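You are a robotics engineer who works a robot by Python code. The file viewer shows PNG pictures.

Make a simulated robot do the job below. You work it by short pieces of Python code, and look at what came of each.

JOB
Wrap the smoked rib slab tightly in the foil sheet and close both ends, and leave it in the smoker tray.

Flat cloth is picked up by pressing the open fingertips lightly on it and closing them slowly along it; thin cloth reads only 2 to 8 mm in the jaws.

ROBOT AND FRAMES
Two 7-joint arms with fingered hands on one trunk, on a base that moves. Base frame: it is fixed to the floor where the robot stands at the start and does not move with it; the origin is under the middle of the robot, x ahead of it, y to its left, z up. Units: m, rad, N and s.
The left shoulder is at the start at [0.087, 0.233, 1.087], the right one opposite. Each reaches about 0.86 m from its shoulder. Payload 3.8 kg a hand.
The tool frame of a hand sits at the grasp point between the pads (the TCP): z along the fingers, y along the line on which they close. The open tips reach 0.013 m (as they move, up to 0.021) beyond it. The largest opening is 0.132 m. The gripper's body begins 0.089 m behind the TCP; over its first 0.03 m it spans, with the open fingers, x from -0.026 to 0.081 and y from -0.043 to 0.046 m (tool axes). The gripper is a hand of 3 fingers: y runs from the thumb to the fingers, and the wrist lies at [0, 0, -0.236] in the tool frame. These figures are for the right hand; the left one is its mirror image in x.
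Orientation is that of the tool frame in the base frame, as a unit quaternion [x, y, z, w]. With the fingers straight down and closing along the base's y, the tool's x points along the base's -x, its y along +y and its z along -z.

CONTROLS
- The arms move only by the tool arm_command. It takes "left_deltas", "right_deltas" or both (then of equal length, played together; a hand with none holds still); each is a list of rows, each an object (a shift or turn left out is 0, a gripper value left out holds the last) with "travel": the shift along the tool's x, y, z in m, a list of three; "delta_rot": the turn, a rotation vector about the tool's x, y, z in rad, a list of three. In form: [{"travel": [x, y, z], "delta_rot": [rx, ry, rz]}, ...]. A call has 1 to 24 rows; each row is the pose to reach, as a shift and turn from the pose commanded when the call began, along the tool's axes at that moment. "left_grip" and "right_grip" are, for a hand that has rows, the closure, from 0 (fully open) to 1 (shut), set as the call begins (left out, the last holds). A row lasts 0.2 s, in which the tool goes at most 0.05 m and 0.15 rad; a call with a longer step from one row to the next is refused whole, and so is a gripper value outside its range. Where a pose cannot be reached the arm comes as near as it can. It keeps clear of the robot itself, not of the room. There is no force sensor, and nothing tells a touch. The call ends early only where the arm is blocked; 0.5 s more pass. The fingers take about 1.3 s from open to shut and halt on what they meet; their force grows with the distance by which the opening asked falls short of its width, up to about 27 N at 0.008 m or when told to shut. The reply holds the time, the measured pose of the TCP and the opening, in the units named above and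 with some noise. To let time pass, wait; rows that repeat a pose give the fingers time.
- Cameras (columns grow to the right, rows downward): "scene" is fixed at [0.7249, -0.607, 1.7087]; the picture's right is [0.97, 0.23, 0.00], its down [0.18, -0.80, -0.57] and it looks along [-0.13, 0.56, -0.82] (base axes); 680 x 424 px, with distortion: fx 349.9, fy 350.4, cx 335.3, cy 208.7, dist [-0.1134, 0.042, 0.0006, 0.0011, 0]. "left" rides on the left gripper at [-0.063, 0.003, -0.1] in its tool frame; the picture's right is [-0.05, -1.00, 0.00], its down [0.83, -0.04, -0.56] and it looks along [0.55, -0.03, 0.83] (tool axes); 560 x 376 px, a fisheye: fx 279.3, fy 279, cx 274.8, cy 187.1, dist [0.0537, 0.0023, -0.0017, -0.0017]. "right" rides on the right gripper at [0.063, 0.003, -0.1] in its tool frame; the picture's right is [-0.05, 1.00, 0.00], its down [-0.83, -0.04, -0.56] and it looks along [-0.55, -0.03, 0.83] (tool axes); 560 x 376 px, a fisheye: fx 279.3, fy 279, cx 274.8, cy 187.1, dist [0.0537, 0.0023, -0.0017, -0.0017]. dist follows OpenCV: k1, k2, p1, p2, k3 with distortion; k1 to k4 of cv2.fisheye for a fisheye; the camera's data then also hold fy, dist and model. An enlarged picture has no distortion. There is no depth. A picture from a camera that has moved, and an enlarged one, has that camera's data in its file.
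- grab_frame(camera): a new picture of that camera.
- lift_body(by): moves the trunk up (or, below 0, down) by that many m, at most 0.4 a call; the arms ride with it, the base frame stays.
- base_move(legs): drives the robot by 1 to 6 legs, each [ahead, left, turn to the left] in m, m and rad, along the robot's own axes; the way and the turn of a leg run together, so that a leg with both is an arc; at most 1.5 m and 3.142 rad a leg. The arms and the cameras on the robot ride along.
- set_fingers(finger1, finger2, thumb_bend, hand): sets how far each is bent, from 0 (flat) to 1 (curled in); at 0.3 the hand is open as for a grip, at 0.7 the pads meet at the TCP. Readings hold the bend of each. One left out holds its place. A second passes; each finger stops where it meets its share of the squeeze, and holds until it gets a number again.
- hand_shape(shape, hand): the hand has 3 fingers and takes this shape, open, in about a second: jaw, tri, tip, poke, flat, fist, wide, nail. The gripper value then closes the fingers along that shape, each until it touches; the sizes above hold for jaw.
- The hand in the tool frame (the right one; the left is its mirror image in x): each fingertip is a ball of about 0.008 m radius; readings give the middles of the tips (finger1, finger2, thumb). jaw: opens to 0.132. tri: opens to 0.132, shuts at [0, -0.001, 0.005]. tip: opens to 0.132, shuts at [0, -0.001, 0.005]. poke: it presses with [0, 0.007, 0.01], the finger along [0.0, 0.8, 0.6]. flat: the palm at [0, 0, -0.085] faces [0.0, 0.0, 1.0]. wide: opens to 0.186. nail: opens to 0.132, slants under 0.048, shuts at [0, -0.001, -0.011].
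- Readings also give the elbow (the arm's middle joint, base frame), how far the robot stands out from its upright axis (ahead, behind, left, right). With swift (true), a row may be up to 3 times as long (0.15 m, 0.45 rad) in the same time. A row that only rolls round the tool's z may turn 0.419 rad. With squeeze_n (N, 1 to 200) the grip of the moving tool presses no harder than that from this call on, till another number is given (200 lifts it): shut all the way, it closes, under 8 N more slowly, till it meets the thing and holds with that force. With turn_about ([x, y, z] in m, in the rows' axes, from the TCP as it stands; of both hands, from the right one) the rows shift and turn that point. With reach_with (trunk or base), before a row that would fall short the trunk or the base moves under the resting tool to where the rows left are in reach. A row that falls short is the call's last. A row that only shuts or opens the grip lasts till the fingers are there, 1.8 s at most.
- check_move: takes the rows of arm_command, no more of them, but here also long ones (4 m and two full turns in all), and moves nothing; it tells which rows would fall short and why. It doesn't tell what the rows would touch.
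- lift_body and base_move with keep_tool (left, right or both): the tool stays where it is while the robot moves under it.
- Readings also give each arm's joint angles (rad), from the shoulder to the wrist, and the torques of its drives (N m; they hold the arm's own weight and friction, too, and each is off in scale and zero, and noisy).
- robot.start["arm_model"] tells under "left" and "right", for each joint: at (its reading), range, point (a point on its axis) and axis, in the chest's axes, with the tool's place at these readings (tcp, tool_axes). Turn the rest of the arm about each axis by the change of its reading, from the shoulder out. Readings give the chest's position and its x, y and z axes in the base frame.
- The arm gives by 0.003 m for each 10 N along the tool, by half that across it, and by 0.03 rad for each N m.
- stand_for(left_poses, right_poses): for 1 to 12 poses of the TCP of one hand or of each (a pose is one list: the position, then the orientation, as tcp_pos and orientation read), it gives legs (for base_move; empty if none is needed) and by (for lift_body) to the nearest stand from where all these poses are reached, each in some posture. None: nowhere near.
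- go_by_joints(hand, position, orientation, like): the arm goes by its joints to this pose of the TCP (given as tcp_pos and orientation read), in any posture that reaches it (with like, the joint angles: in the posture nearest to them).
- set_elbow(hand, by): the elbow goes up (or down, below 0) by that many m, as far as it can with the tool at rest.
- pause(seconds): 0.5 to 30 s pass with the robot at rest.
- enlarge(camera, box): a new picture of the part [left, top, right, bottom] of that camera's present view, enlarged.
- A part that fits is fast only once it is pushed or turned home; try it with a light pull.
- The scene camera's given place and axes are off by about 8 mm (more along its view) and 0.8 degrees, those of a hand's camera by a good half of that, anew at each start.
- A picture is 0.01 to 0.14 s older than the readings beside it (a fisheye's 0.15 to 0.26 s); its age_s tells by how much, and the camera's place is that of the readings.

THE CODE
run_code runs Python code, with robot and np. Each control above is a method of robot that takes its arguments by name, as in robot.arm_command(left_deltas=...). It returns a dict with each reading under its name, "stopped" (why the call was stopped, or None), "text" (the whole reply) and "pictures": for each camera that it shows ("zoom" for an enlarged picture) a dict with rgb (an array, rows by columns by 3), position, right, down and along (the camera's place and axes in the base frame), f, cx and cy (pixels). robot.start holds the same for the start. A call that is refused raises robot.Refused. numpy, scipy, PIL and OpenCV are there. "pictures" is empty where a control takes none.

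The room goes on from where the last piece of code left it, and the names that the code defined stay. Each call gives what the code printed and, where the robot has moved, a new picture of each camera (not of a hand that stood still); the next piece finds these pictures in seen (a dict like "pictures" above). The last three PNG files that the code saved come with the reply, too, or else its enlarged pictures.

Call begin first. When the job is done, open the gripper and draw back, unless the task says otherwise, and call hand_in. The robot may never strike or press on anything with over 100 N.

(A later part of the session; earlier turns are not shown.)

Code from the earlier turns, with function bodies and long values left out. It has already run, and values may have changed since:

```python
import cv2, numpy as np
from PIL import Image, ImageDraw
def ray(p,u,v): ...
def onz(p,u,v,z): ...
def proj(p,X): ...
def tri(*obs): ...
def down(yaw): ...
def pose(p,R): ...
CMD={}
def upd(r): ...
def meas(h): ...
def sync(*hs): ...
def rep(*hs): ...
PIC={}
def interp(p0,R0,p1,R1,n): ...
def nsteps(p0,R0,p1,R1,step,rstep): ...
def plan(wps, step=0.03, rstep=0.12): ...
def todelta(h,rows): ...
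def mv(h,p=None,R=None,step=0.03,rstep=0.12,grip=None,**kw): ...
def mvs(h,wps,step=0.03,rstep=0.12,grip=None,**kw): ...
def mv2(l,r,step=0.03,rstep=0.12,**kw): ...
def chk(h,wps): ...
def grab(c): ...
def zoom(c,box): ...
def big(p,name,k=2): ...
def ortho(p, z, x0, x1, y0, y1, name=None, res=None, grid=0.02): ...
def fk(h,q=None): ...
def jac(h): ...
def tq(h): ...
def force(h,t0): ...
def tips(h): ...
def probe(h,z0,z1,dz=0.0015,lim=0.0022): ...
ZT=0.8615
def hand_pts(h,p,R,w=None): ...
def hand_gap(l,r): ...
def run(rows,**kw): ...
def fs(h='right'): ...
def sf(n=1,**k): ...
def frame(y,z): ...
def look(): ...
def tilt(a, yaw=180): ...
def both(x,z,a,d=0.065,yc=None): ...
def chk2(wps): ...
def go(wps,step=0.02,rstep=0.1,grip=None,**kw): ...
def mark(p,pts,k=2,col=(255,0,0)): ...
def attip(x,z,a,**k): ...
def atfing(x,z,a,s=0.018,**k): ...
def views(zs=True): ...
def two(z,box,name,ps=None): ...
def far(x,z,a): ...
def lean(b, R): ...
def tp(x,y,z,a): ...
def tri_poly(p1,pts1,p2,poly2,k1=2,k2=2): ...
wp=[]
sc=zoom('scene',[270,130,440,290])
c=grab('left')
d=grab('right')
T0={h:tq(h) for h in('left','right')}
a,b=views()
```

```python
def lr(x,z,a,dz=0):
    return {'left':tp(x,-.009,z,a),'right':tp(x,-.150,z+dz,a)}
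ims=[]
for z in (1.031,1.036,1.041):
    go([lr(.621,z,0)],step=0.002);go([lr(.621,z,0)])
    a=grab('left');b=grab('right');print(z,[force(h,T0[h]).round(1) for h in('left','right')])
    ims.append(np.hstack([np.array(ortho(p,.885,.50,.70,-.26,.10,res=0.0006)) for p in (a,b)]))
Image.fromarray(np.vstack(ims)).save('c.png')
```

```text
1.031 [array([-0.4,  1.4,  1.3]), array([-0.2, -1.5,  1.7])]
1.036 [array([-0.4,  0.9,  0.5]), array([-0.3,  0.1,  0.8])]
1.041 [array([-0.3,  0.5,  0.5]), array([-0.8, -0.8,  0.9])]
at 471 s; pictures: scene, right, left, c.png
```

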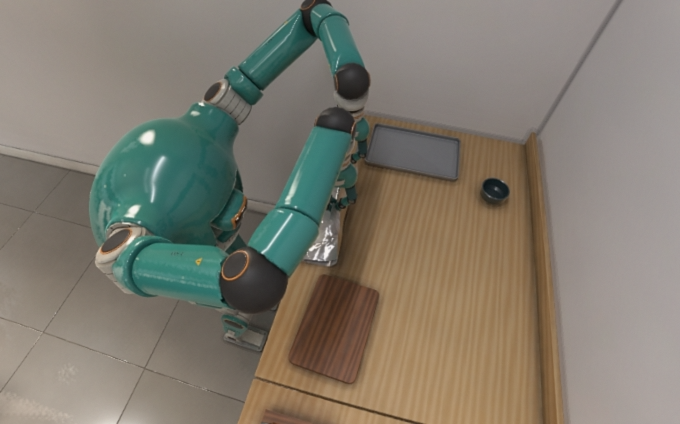

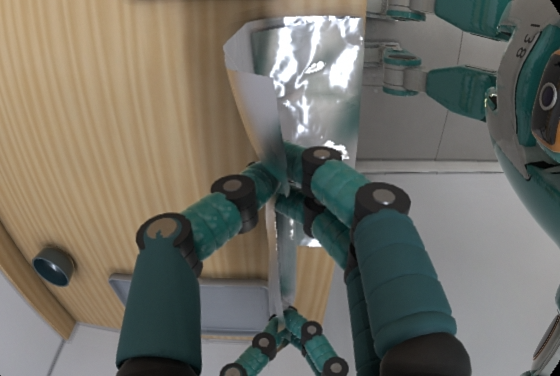

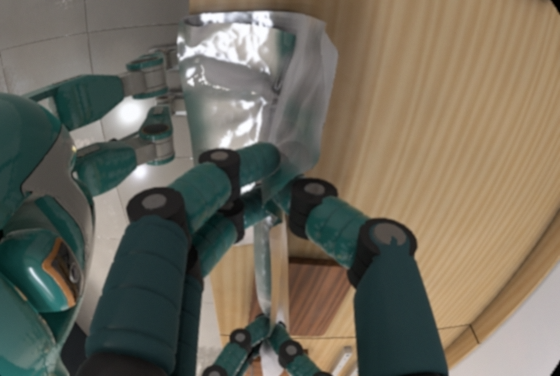

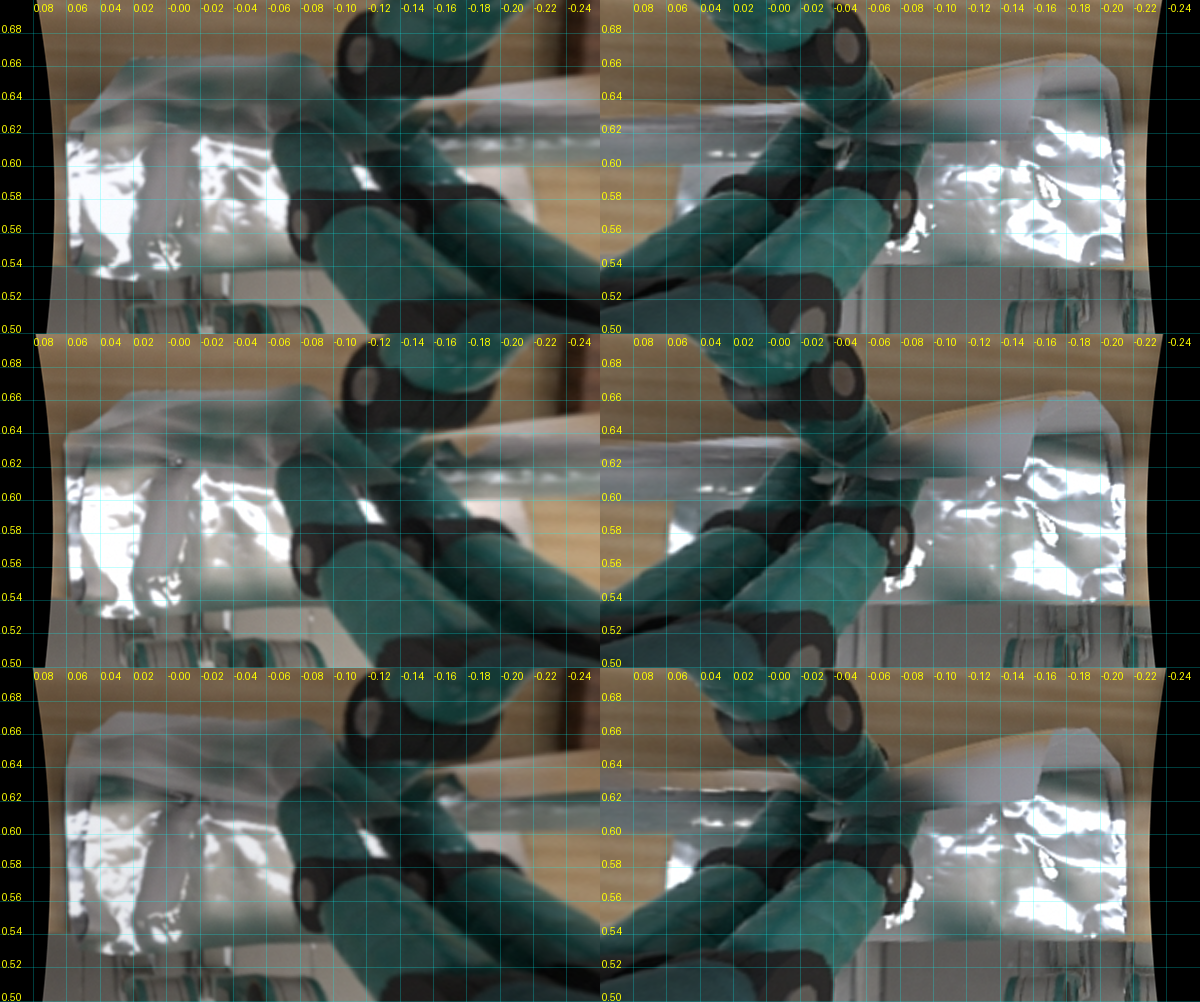

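```python
go([lr(.621,1.031,0)],step=0.004)
def arc2(th,r=0.138): 
    t=np.radians(th);return .620+r*np.cos(t),.892+r*np.sin(t)
go([lr(*arc2(100),8),lr(*arc2(112,.134),18)],step=0.008);rep()
upd(robot.lift_body(by=0.04,keep_tool='both'));sync()
upd(robot.base_move(legs=[[-0.19,0.0,0]],keep_tool='both'));sync();rep()
a,b=views()
W=[lr(*arc2(125),25),lr(*arc2(140),32),lr(*arc2(155),40),lr(*arc2(168),45),lr(*arc2(180),45),lr(.495,.865,45),lr(.51,.845,45)]
chk2(W)
```

```text
left p [ 0.5672 -0.0087  1.0206] y [-0.952 -0.002 -0.305] z [ 0.305 -0.003 -0.952] w 0.0 elb [0.4407 0.2846 1.2755] q [ 2.564  1.456 -1.6    2.482 -1.304  1.389  1.52 ]
right p [ 0.5678 -0.1506  1.0205] y [-0.952  0.005 -0.306] z [ 0.306  0.004 -0.952] w 0.0 elb [ 0.5616 -0.4414  1.2832] q [ 2.47   0.724 -1.384  2.103  1.78  -1.491 -1.218]
t 476.5 stop None base [0.2055, -0.1799, 0.005] out [0.43, 0.28, 0.533, 0.323] trunk [-0.4, 0.082]
left p [ 0.5609 -0.0094  1.0214] y [-0.952  0.002 -0.306] z [ 0.306  0.001 -0.952] w 0.0 elb [0.3045 0.2202 1.2985] q [ 2.224  1.134 -1.761  1.778 -1.44   1.199  1.07 ]
right p [ 0.5625 -0.15    1.0207] y [-0.952  0.004 -0.306] z [ 0.306  0.001 -0.952] w 0.0 elb [ 0.3735 -0.4245  1.2648] q [ 2.173  0.602 -1.543  1.445  1.639 -1.365 -1.822]
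t 482.6 stop None base [0.0114, -0.187, 0.005] out [0.594, 0.28, 0.477, 0.315] trunk [-0.44, 0.041]
every row is in reach
left fingertips at the last pose, as now bent (base frame): [[0.506, 0.003, 0.84], [0.508, -0.021, 0.84], [0.513, -0.009, 0.847]]
right fingertips at the last pose, as now bent (base frame): [[0.509, -0.162, 0.842], [0.508, -0.138, 0.842], [0.515, -0.15, 0.85]]
at 484 s; pictures: scene, right, left, a.png, b.png
```

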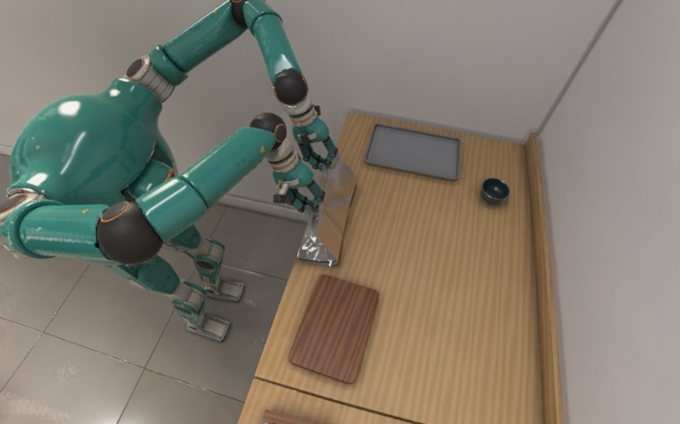

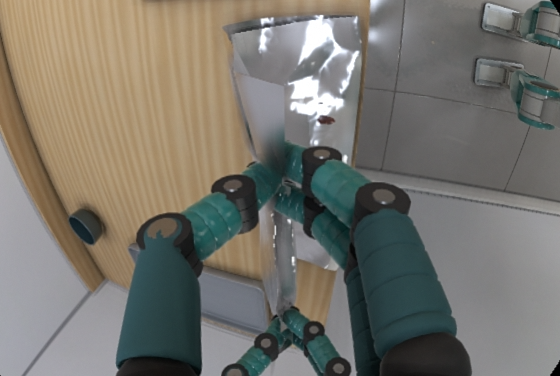

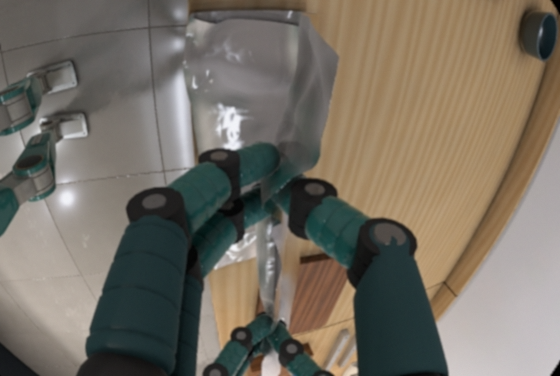

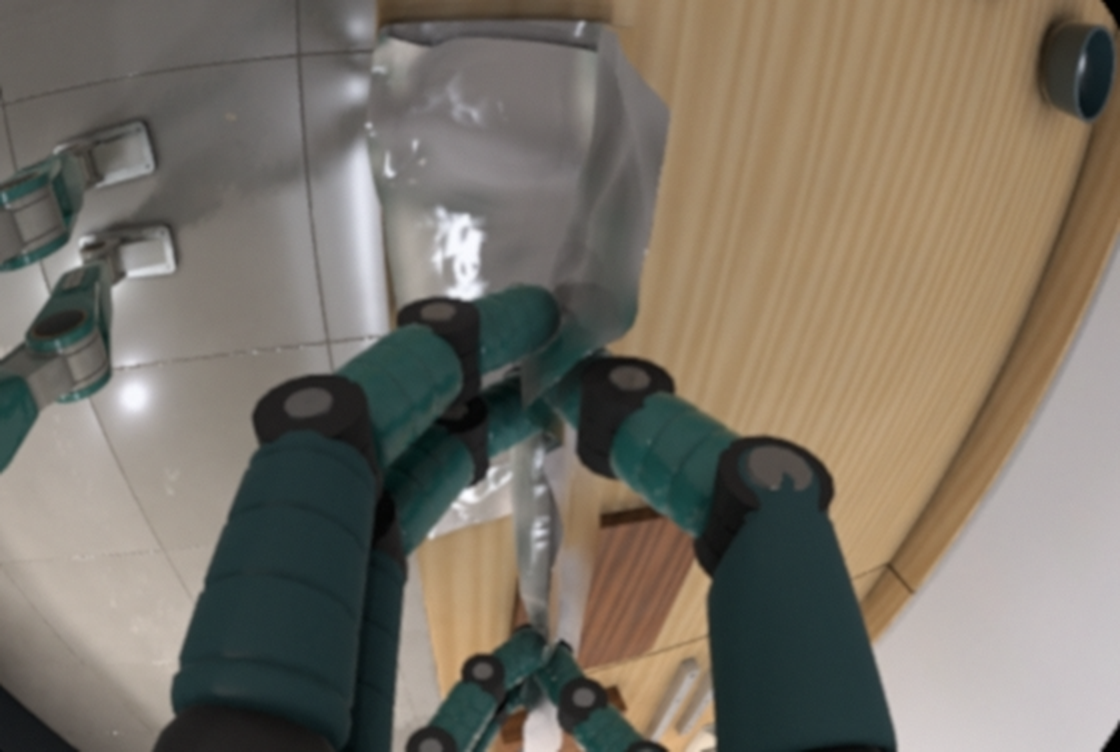

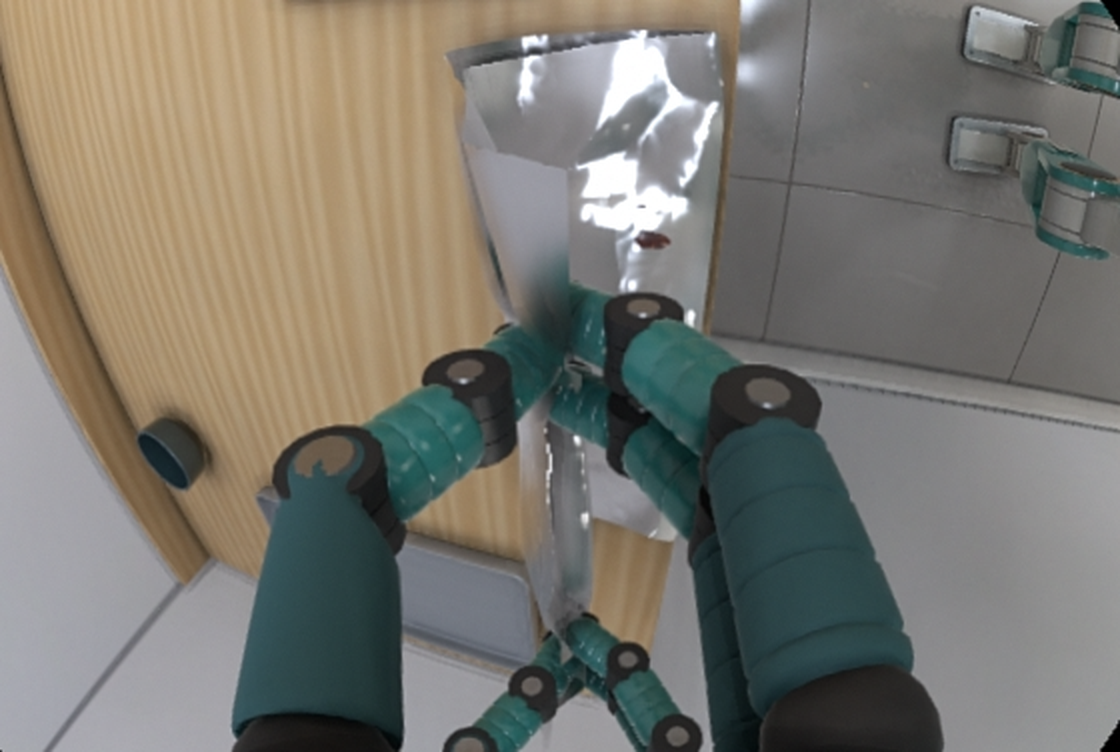

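```python
go(W[:3],step=0.008);rep()
a,b=views();sc=zoom('scene',[250,140,400,280]);big(sc,'c.png',1)
```

```text
left p [ 0.491  -0.0088  0.9551] y [-0.765 -0.    -0.644] z [ 0.644 -0.004 -0.765] w 0.0 elb [0.2896 0.2569 1.2674] q [ 2.105  1.243 -1.869  2.393 -2.295  1.178  1.831]
right p [ 0.4908 -0.1499  0.9536] y [-0.767  0.001 -0.642] z [ 0.642  0.004 -0.767] w 0.0 elb [ 0.3779 -0.4174  1.2636] q [ 2.178  0.572 -1.723  2.019  1.066 -1.363 -1.086]
t 490.2 stop None base [0.0115, -0.1869, 0.005] out [0.504, 0.28, 0.513, 0.311] trunk [-0.44, 0.041]
at 492 s; pictures: scene, right, left, a.png, b.png, c.png
```

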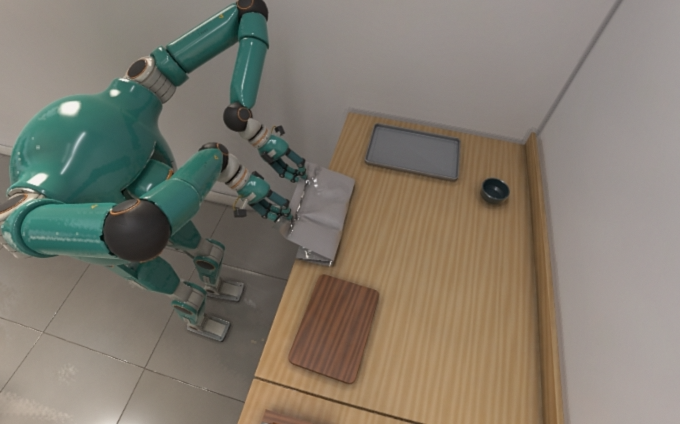

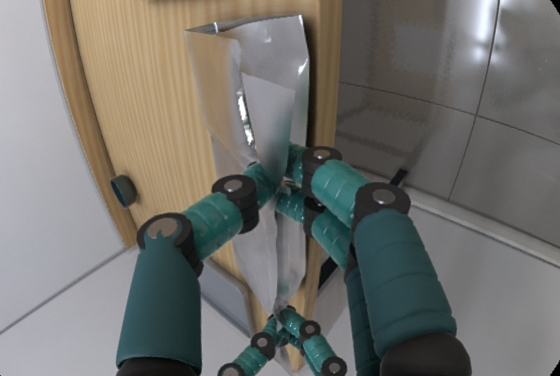

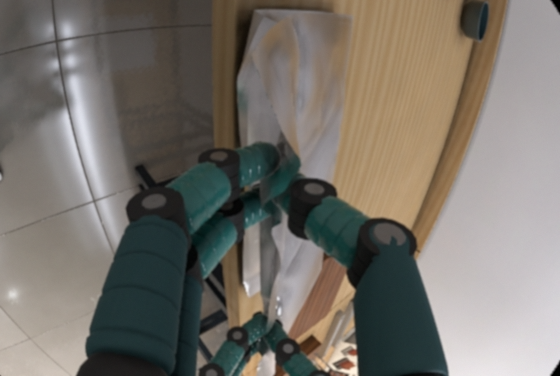

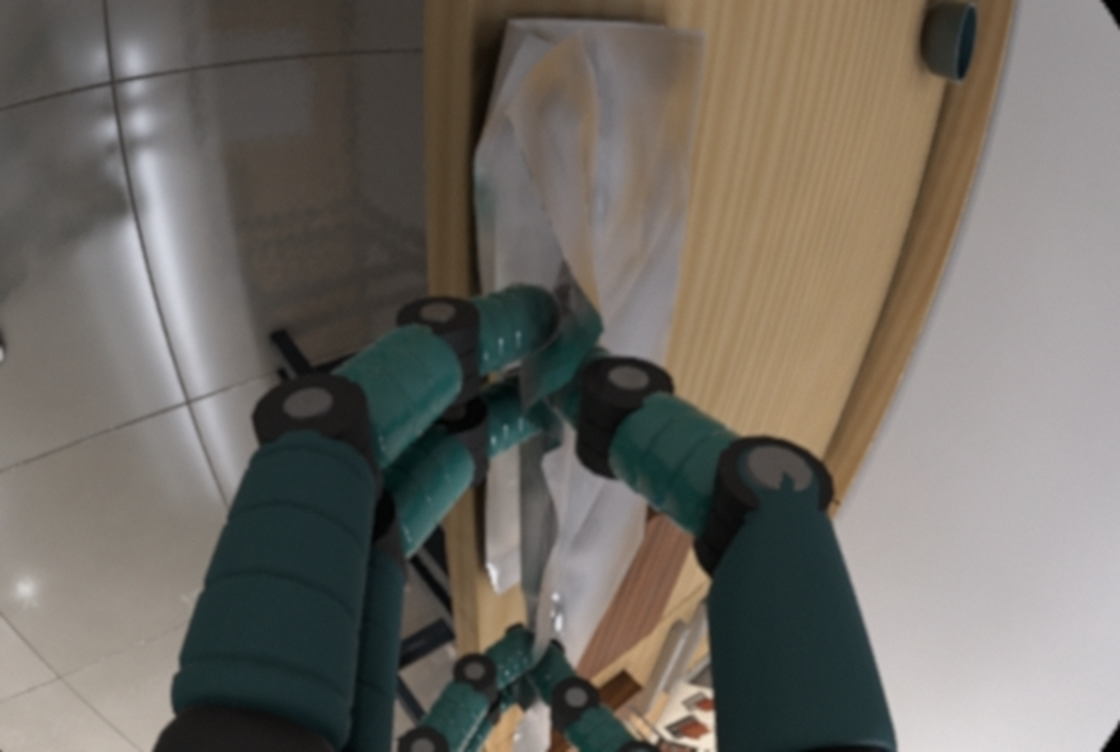

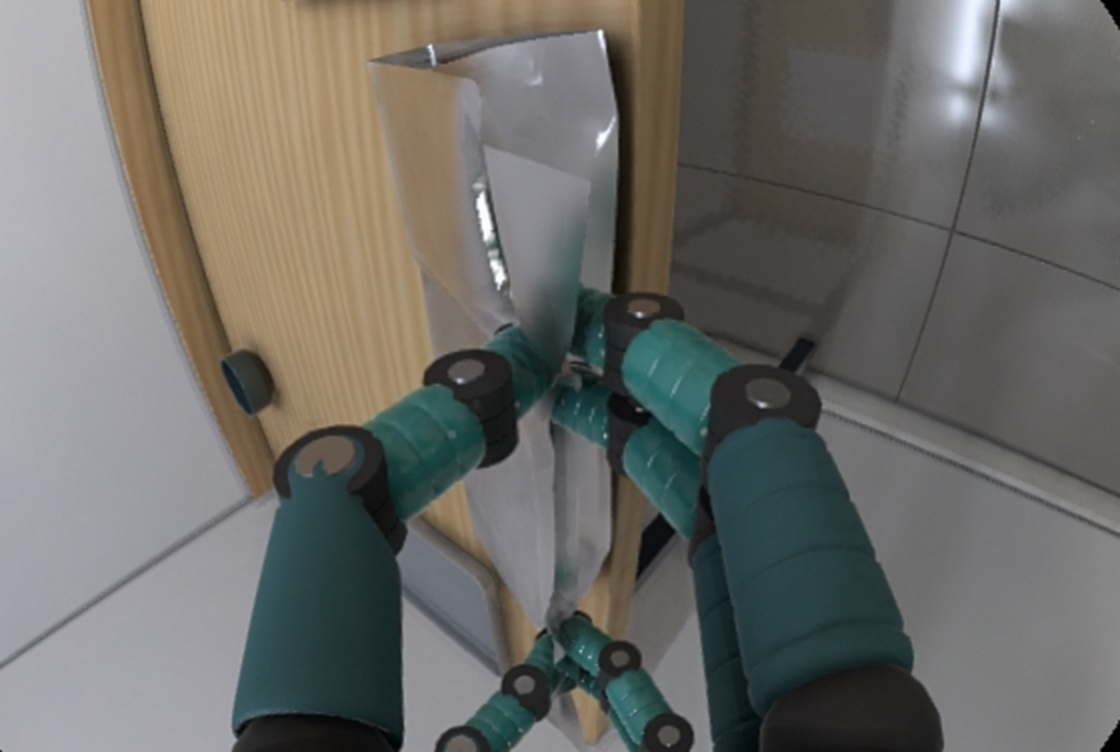

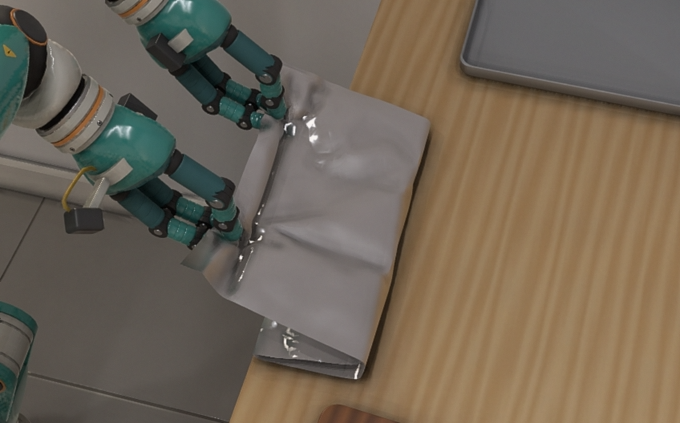

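```python
go([lr(*arc2(168),45),lr(.482,.897,45)],step=0.006);rep()
a,b=views();sc=zoom('scene',[250,140,400,280]);big(sc,'c.png',1)
ortho(sc,.875,.44,.70,-.26,.12,'o1.png')
print([force(h,T0[h]).round(1) for h in('left','right')])
```

```text
left p [ 0.4801 -0.0099  0.901 ] y [-0.706  0.003 -0.708] z [ 0.708 -0.001 -0.706] w 0.0 elb [0.3139 0.248  1.2226] q [ 1.927  1.152 -1.925  2.44  -2.634  1.297  2.028]
right p [ 0.4773 -0.1514  0.8995] y [-0.704 -0.    -0.71 ] z [ 0.71   0.003 -0.704] w 0.0 elb [ 0.3858 -0.3934  1.2243] q [ 2.087  0.469 -1.824  2.061  0.845 -1.442 -0.895]
t 497.1 stop None base [0.0115, -0.1869, 0.005] out [0.49, 0.28, 0.504, 0.303] trunk [-0.44, 0.041]
[array([12. , -6.3, -9.3]), array([2.1, 1.3, 0.9])]
at 499 s; pictures: scene, right, left, b.png, c.png, o1.png
```

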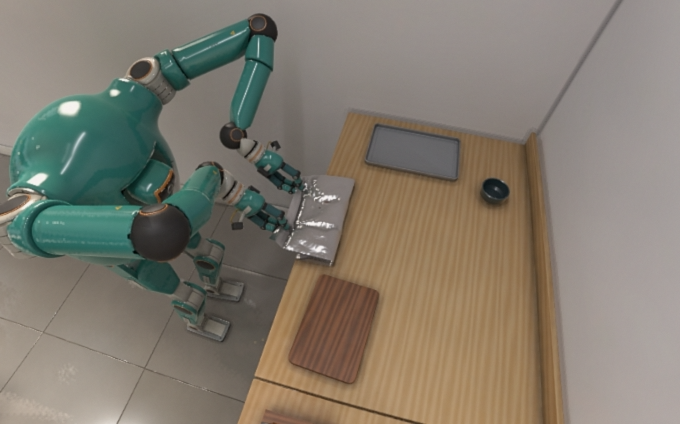

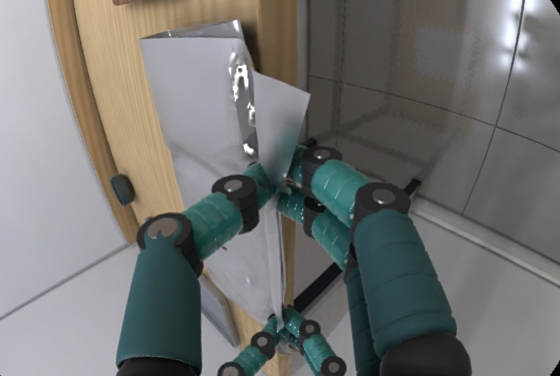

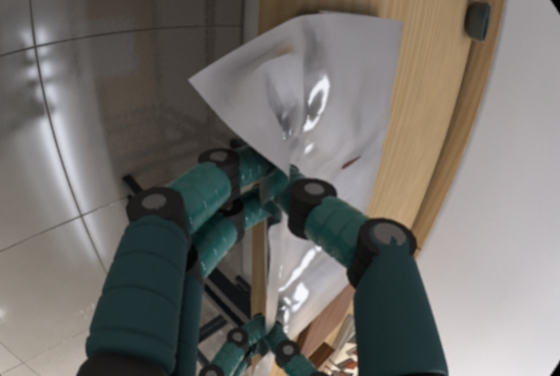

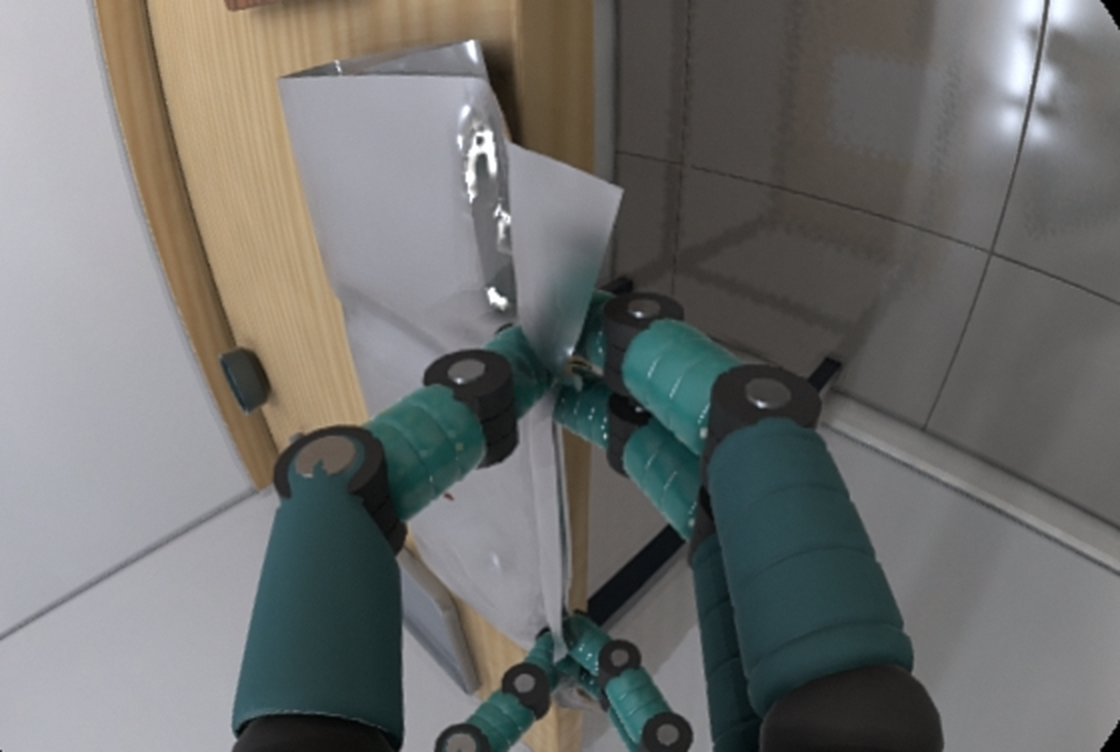

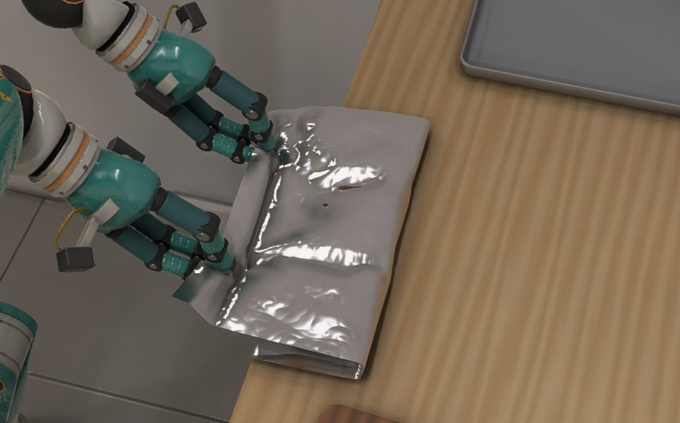

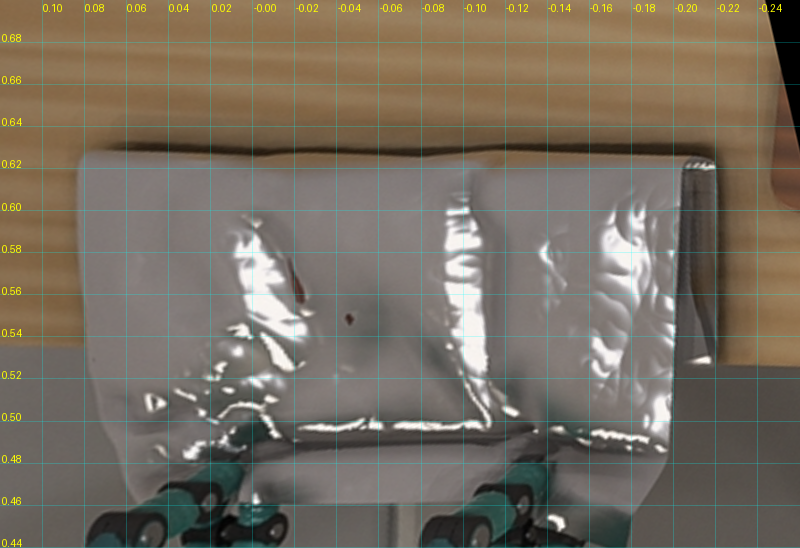

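```python
def arc3(th,r): 
    t=np.radians(th);return .543+r*np.cos(t),.893+r*np.sin(t)
go([lr(*arc3(195,.060),45),lr(*arc3(215,.057),45)],step=0.005)
c=zoom('scene',[250,140,400,280])
go([lr(*arc3(235,.055),45)],step=0.005);rep()
a,b=views();sc=zoom('scene',[250,140,400,280]);Image.fromarray(np.vstack([c['rgb'],sc['rgb']])).save('c.png')
```

```text
left p [ 0.5083 -0.0089  0.8527] y [-0.708  0.004 -0.706] z [ 0.706 -0.002 -0.708] w 0.0 elb [0.33   0.2382 1.1854] q [ 1.819  1.08  -1.951  2.279 -2.74   1.216  2.037]
right p [ 0.5084 -0.1499  0.8493] y [-0.705 -0.002 -0.709] z [ 0.709  0.002 -0.705] w 0.0 elb [ 0.3904 -0.3895  1.1897] q [ 2.004  0.428 -1.901  1.916  0.749 -1.346 -0.915]
t 505.7 stop None base [0.0115, -0.1869, 0.005] out [0.52, 0.28, 0.495, 0.301] trunk [-0.44, 0.041]
at 506 s; pictures: scene, right, left, a.png, b.png, c.png
```

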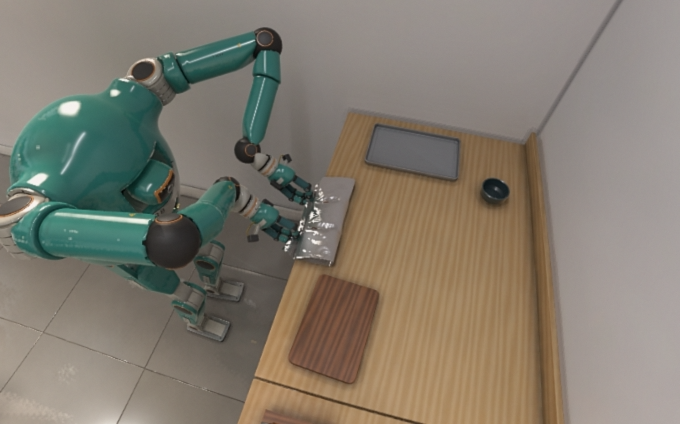

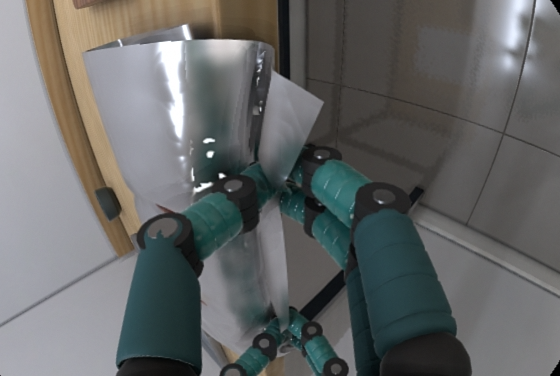

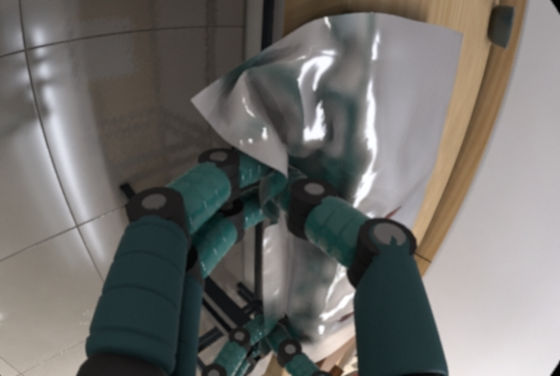

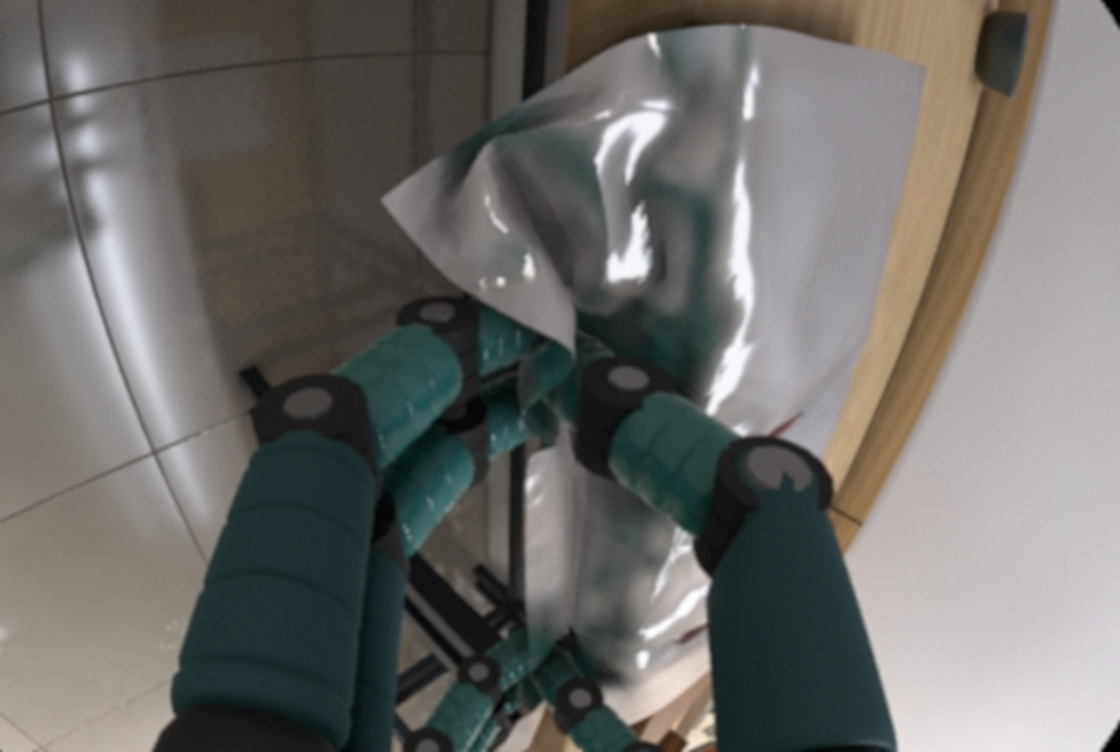

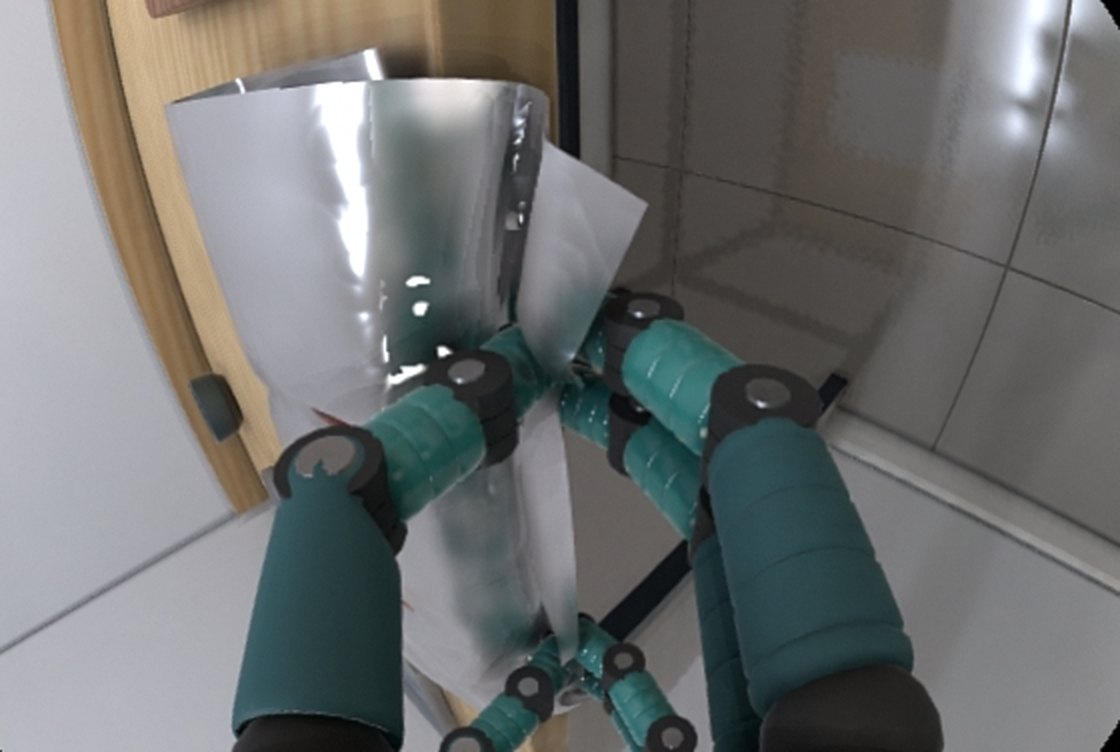

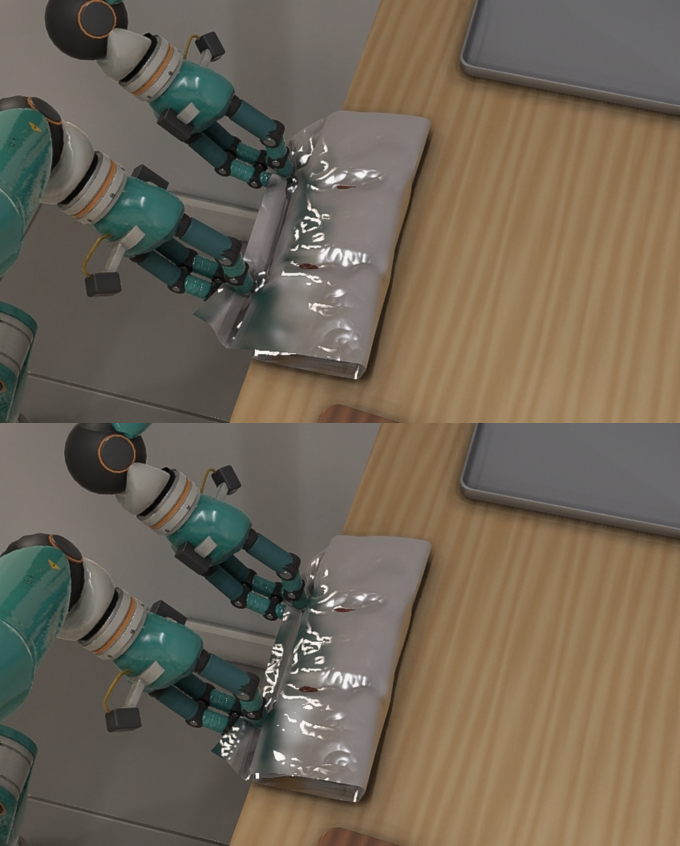

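```python
def thumb(x,z,a,s,yl=-.009,yr=-.150):
    o=tilt(a).apply([0,-s,0.004])
    return {'left':(np.array([x-o[0],yl,z-o[2]]),tilt(a)),'right':(np.array([x-o[0]-.001,yr,z-o[2]]),tilt(a))}
go([thumb(.514,.850,45,.012)],step=0.004,grip=0.92)
go([thumb(.514,.850,45,.028)],step=0.006,grip=0.7);go([thumb(.514,.850,45,.028)])
print(tips('left'),tips('right'));T0={h:tq(h) for h in('left','right')}
go([thumb(.520,.850,45,.028),thumb(.521,.812,45,.028)],step=0.004)
print(tips('left'),tips('right'),[force(h,T0[h]).round(1) for h in('left','right')])
go([thumb(.485,.82,45,.028),thumb(.485,.90,45,.028)],step=0.012);rep()
a,b=views();sc=zoom('scene',[250,140,400,280]);big(sc,'c.png',1)
```

```text
[[ 0.4775  0.0045  0.8088]
 [ 0.4778 -0.0206  0.8088]
 [ 0.5162 -0.0082  0.8499]] [[ 0.4733 -0.1631  0.8081]
 [ 0.4735 -0.1396  0.8078]
 [ 0.5123 -0.1512  0.8488]]
 err left [ 0.0002 -0.0015  0.0042] 0.011
[[ 0.4828  0.002   0.7758]
 [ 0.4832 -0.0231  0.7757]
 [ 0.5218 -0.0106  0.8165]] [[ 0.4806 -0.162   0.7703]
 [ 0.4808 -0.1385  0.77  ]
 [ 0.5196 -0.1501  0.811 ]] [array([ 0.6, -0.5, -1.9]), array([-0.5, -0.8,  0.4])]
 err left [ 0.0179 -0.0011 -0.078 ] 0.01
 err right [ 0.0095  0.0008 -0.0813] 0.006
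left p [ 0.4803 -0.0101  0.805 ] y [-0.712 -0.    -0.702] z [ 0.702  0.006 -0.712] w 0.0402 elb [0.3634 0.1791 1.2004] q [ 1.95   0.873 -2.279  2.272 -2.862  1.227  2.389]
right p [ 0.4709 -0.1492  0.8017] y [-0.704 -0.    -0.71 ] z [ 0.71   0.003 -0.704] w 0.04 elb [ 0.3896 -0.3731  1.1482] q [ 1.908  0.34  -1.95   1.932  0.651 -1.428 -0.803]
t 512.6 stop None base [0.0115, -0.1869, 0.005] out [0.509, 0.28, 0.432, 0.305] trunk [-0.44, 0.041]
at 513 s; pictures: scene, right, left, a.png, b.png, c.png
```

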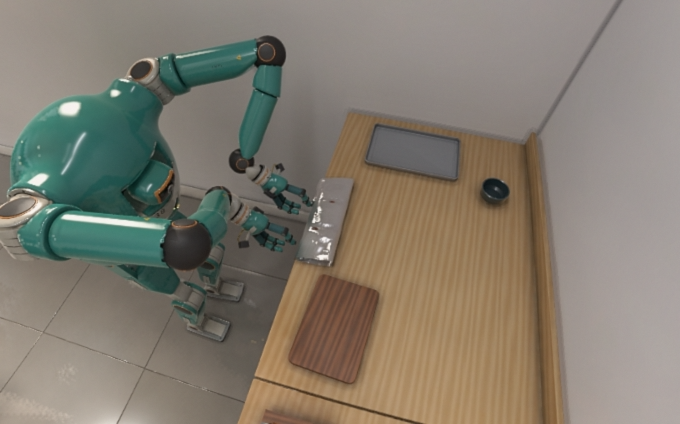

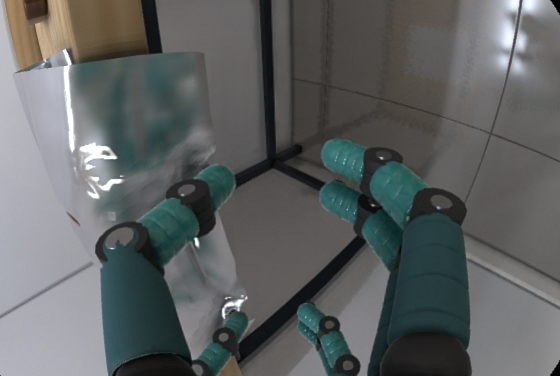

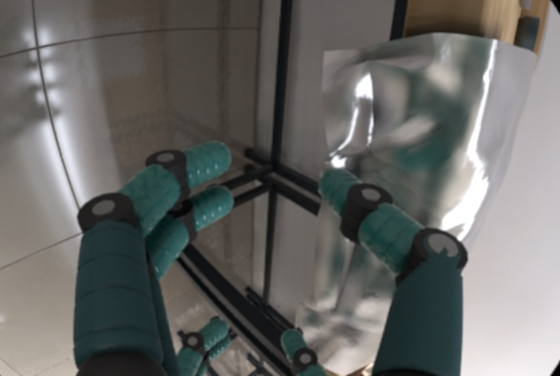

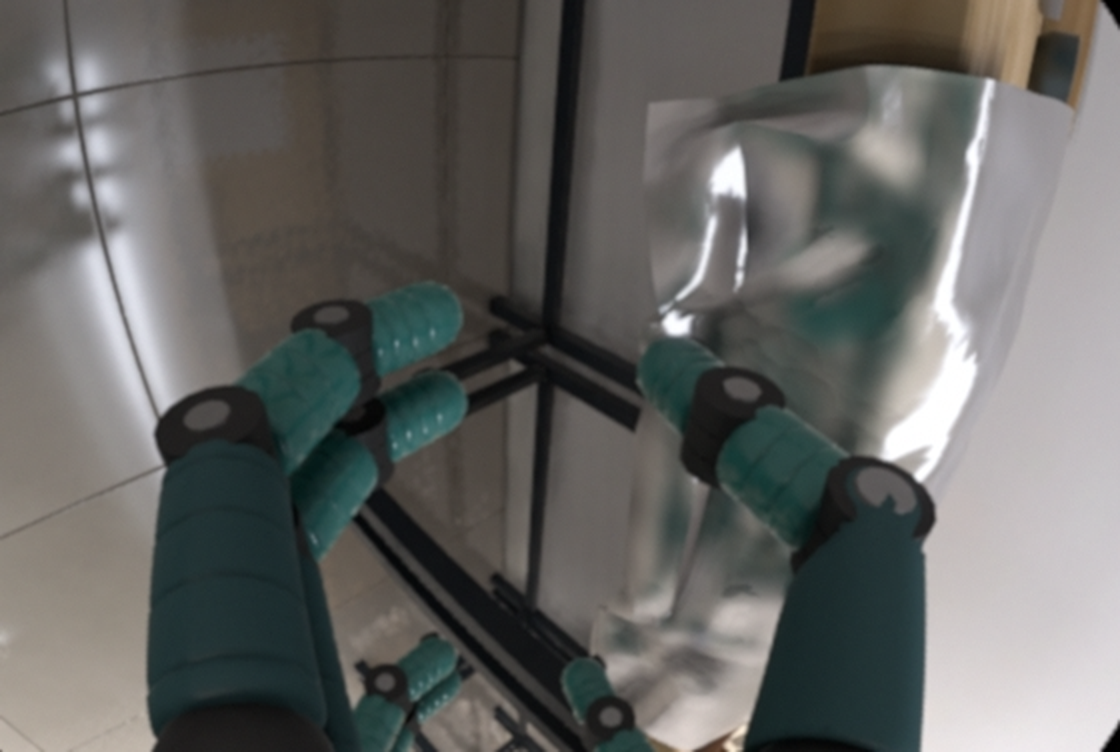

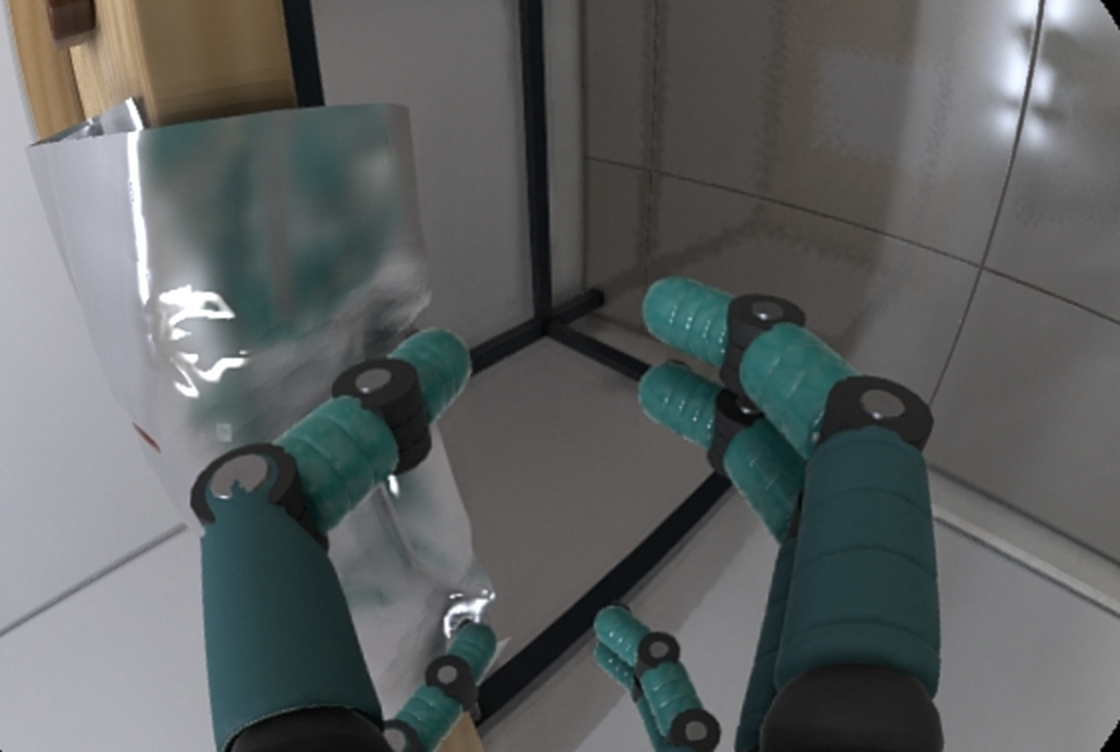

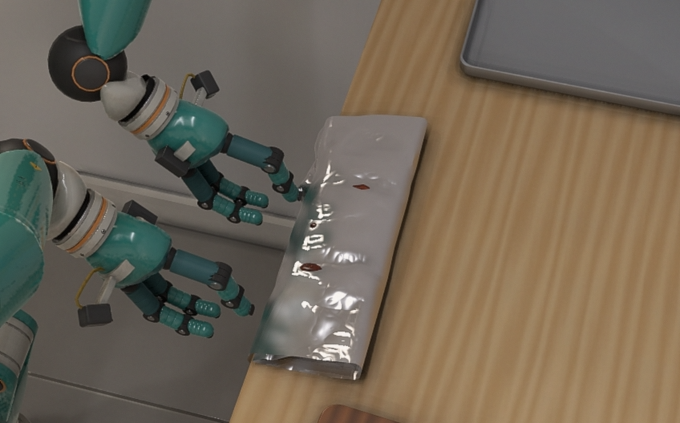

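```python
def _run(rows,**kw):
    n=len(next(iter(rows.values())))
    for i in range(0,n,24):
        a={h+'_deltas':todelta(h,rows[h][i:i+24]) for h in rows}
        r=upd(robot.arm_command(**a,**kw))
        PIC.update(r['pictures']);global LAST;LAST=r
        extra=[l for l in r['text'].split('\n') if 'short' in l or 'block' in l]
        if r['stopped'] or extra:
            print('STOPPED',r['stopped'],extra);sync(*rows);return False
        for h in rows: CMD[h]=rows[h][i:i+24][-1]
        for h in rows:
            p,R=meas(h);e=p-CMD[h][0];er=(R*CMD[h][1].inv()).magnitude()
            if np.linalg.norm(e)>0.012: print('BIG ERR',h,e,r['text'][:300]);sync(*rows);return False
    for h in rows:
        p,R=meas(h);e=p-CMD[h][0];er=(R*CMD[h][1].inv()).magnitude()
        if np.linalg.norm(e)>0.004 or er>0.04: print(' err',h,e,round(er,3))
    return True
sync()
go([thumb(.495,.85,38,.028),thumb(.495,.92,25,.028)],step=0.015)
go([{'left':([.55,.06,1.0],down(180)),'right':([.55,-.20,1.0],down(180))}],grip=0.2);rep()
a,b=views();two(.885,(.46,.68,-.25,.11),'o2.png')
```

```text
left p [0.5503 0.0599 0.9999] y [-1.    -0.003 -0.   ] z [-0.     0.003 -1.   ] w 0.1048 elb [0.303  0.2128 1.3082] q [ 2.269  1.101 -2.021  1.499 -1.04   1.281  0.646]
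right p [ 0.549  -0.2007  0.9968] y [-1.    -0.003  0.004] z [-0.004  0.001 -1.   ] w 0.106 elb [ 0.3795 -0.449   1.2441] q [ 2.058  0.637 -1.508  1.276  1.873 -1.506 -2.087]
t 517.2 stop None base [0.0115, -0.1869, 0.005] out [0.623, 0.28, 0.474, 0.337] trunk [-0.44, 0.041]
at 517 s; pictures: scene, right, left, a.png, b.png, o2.png
```

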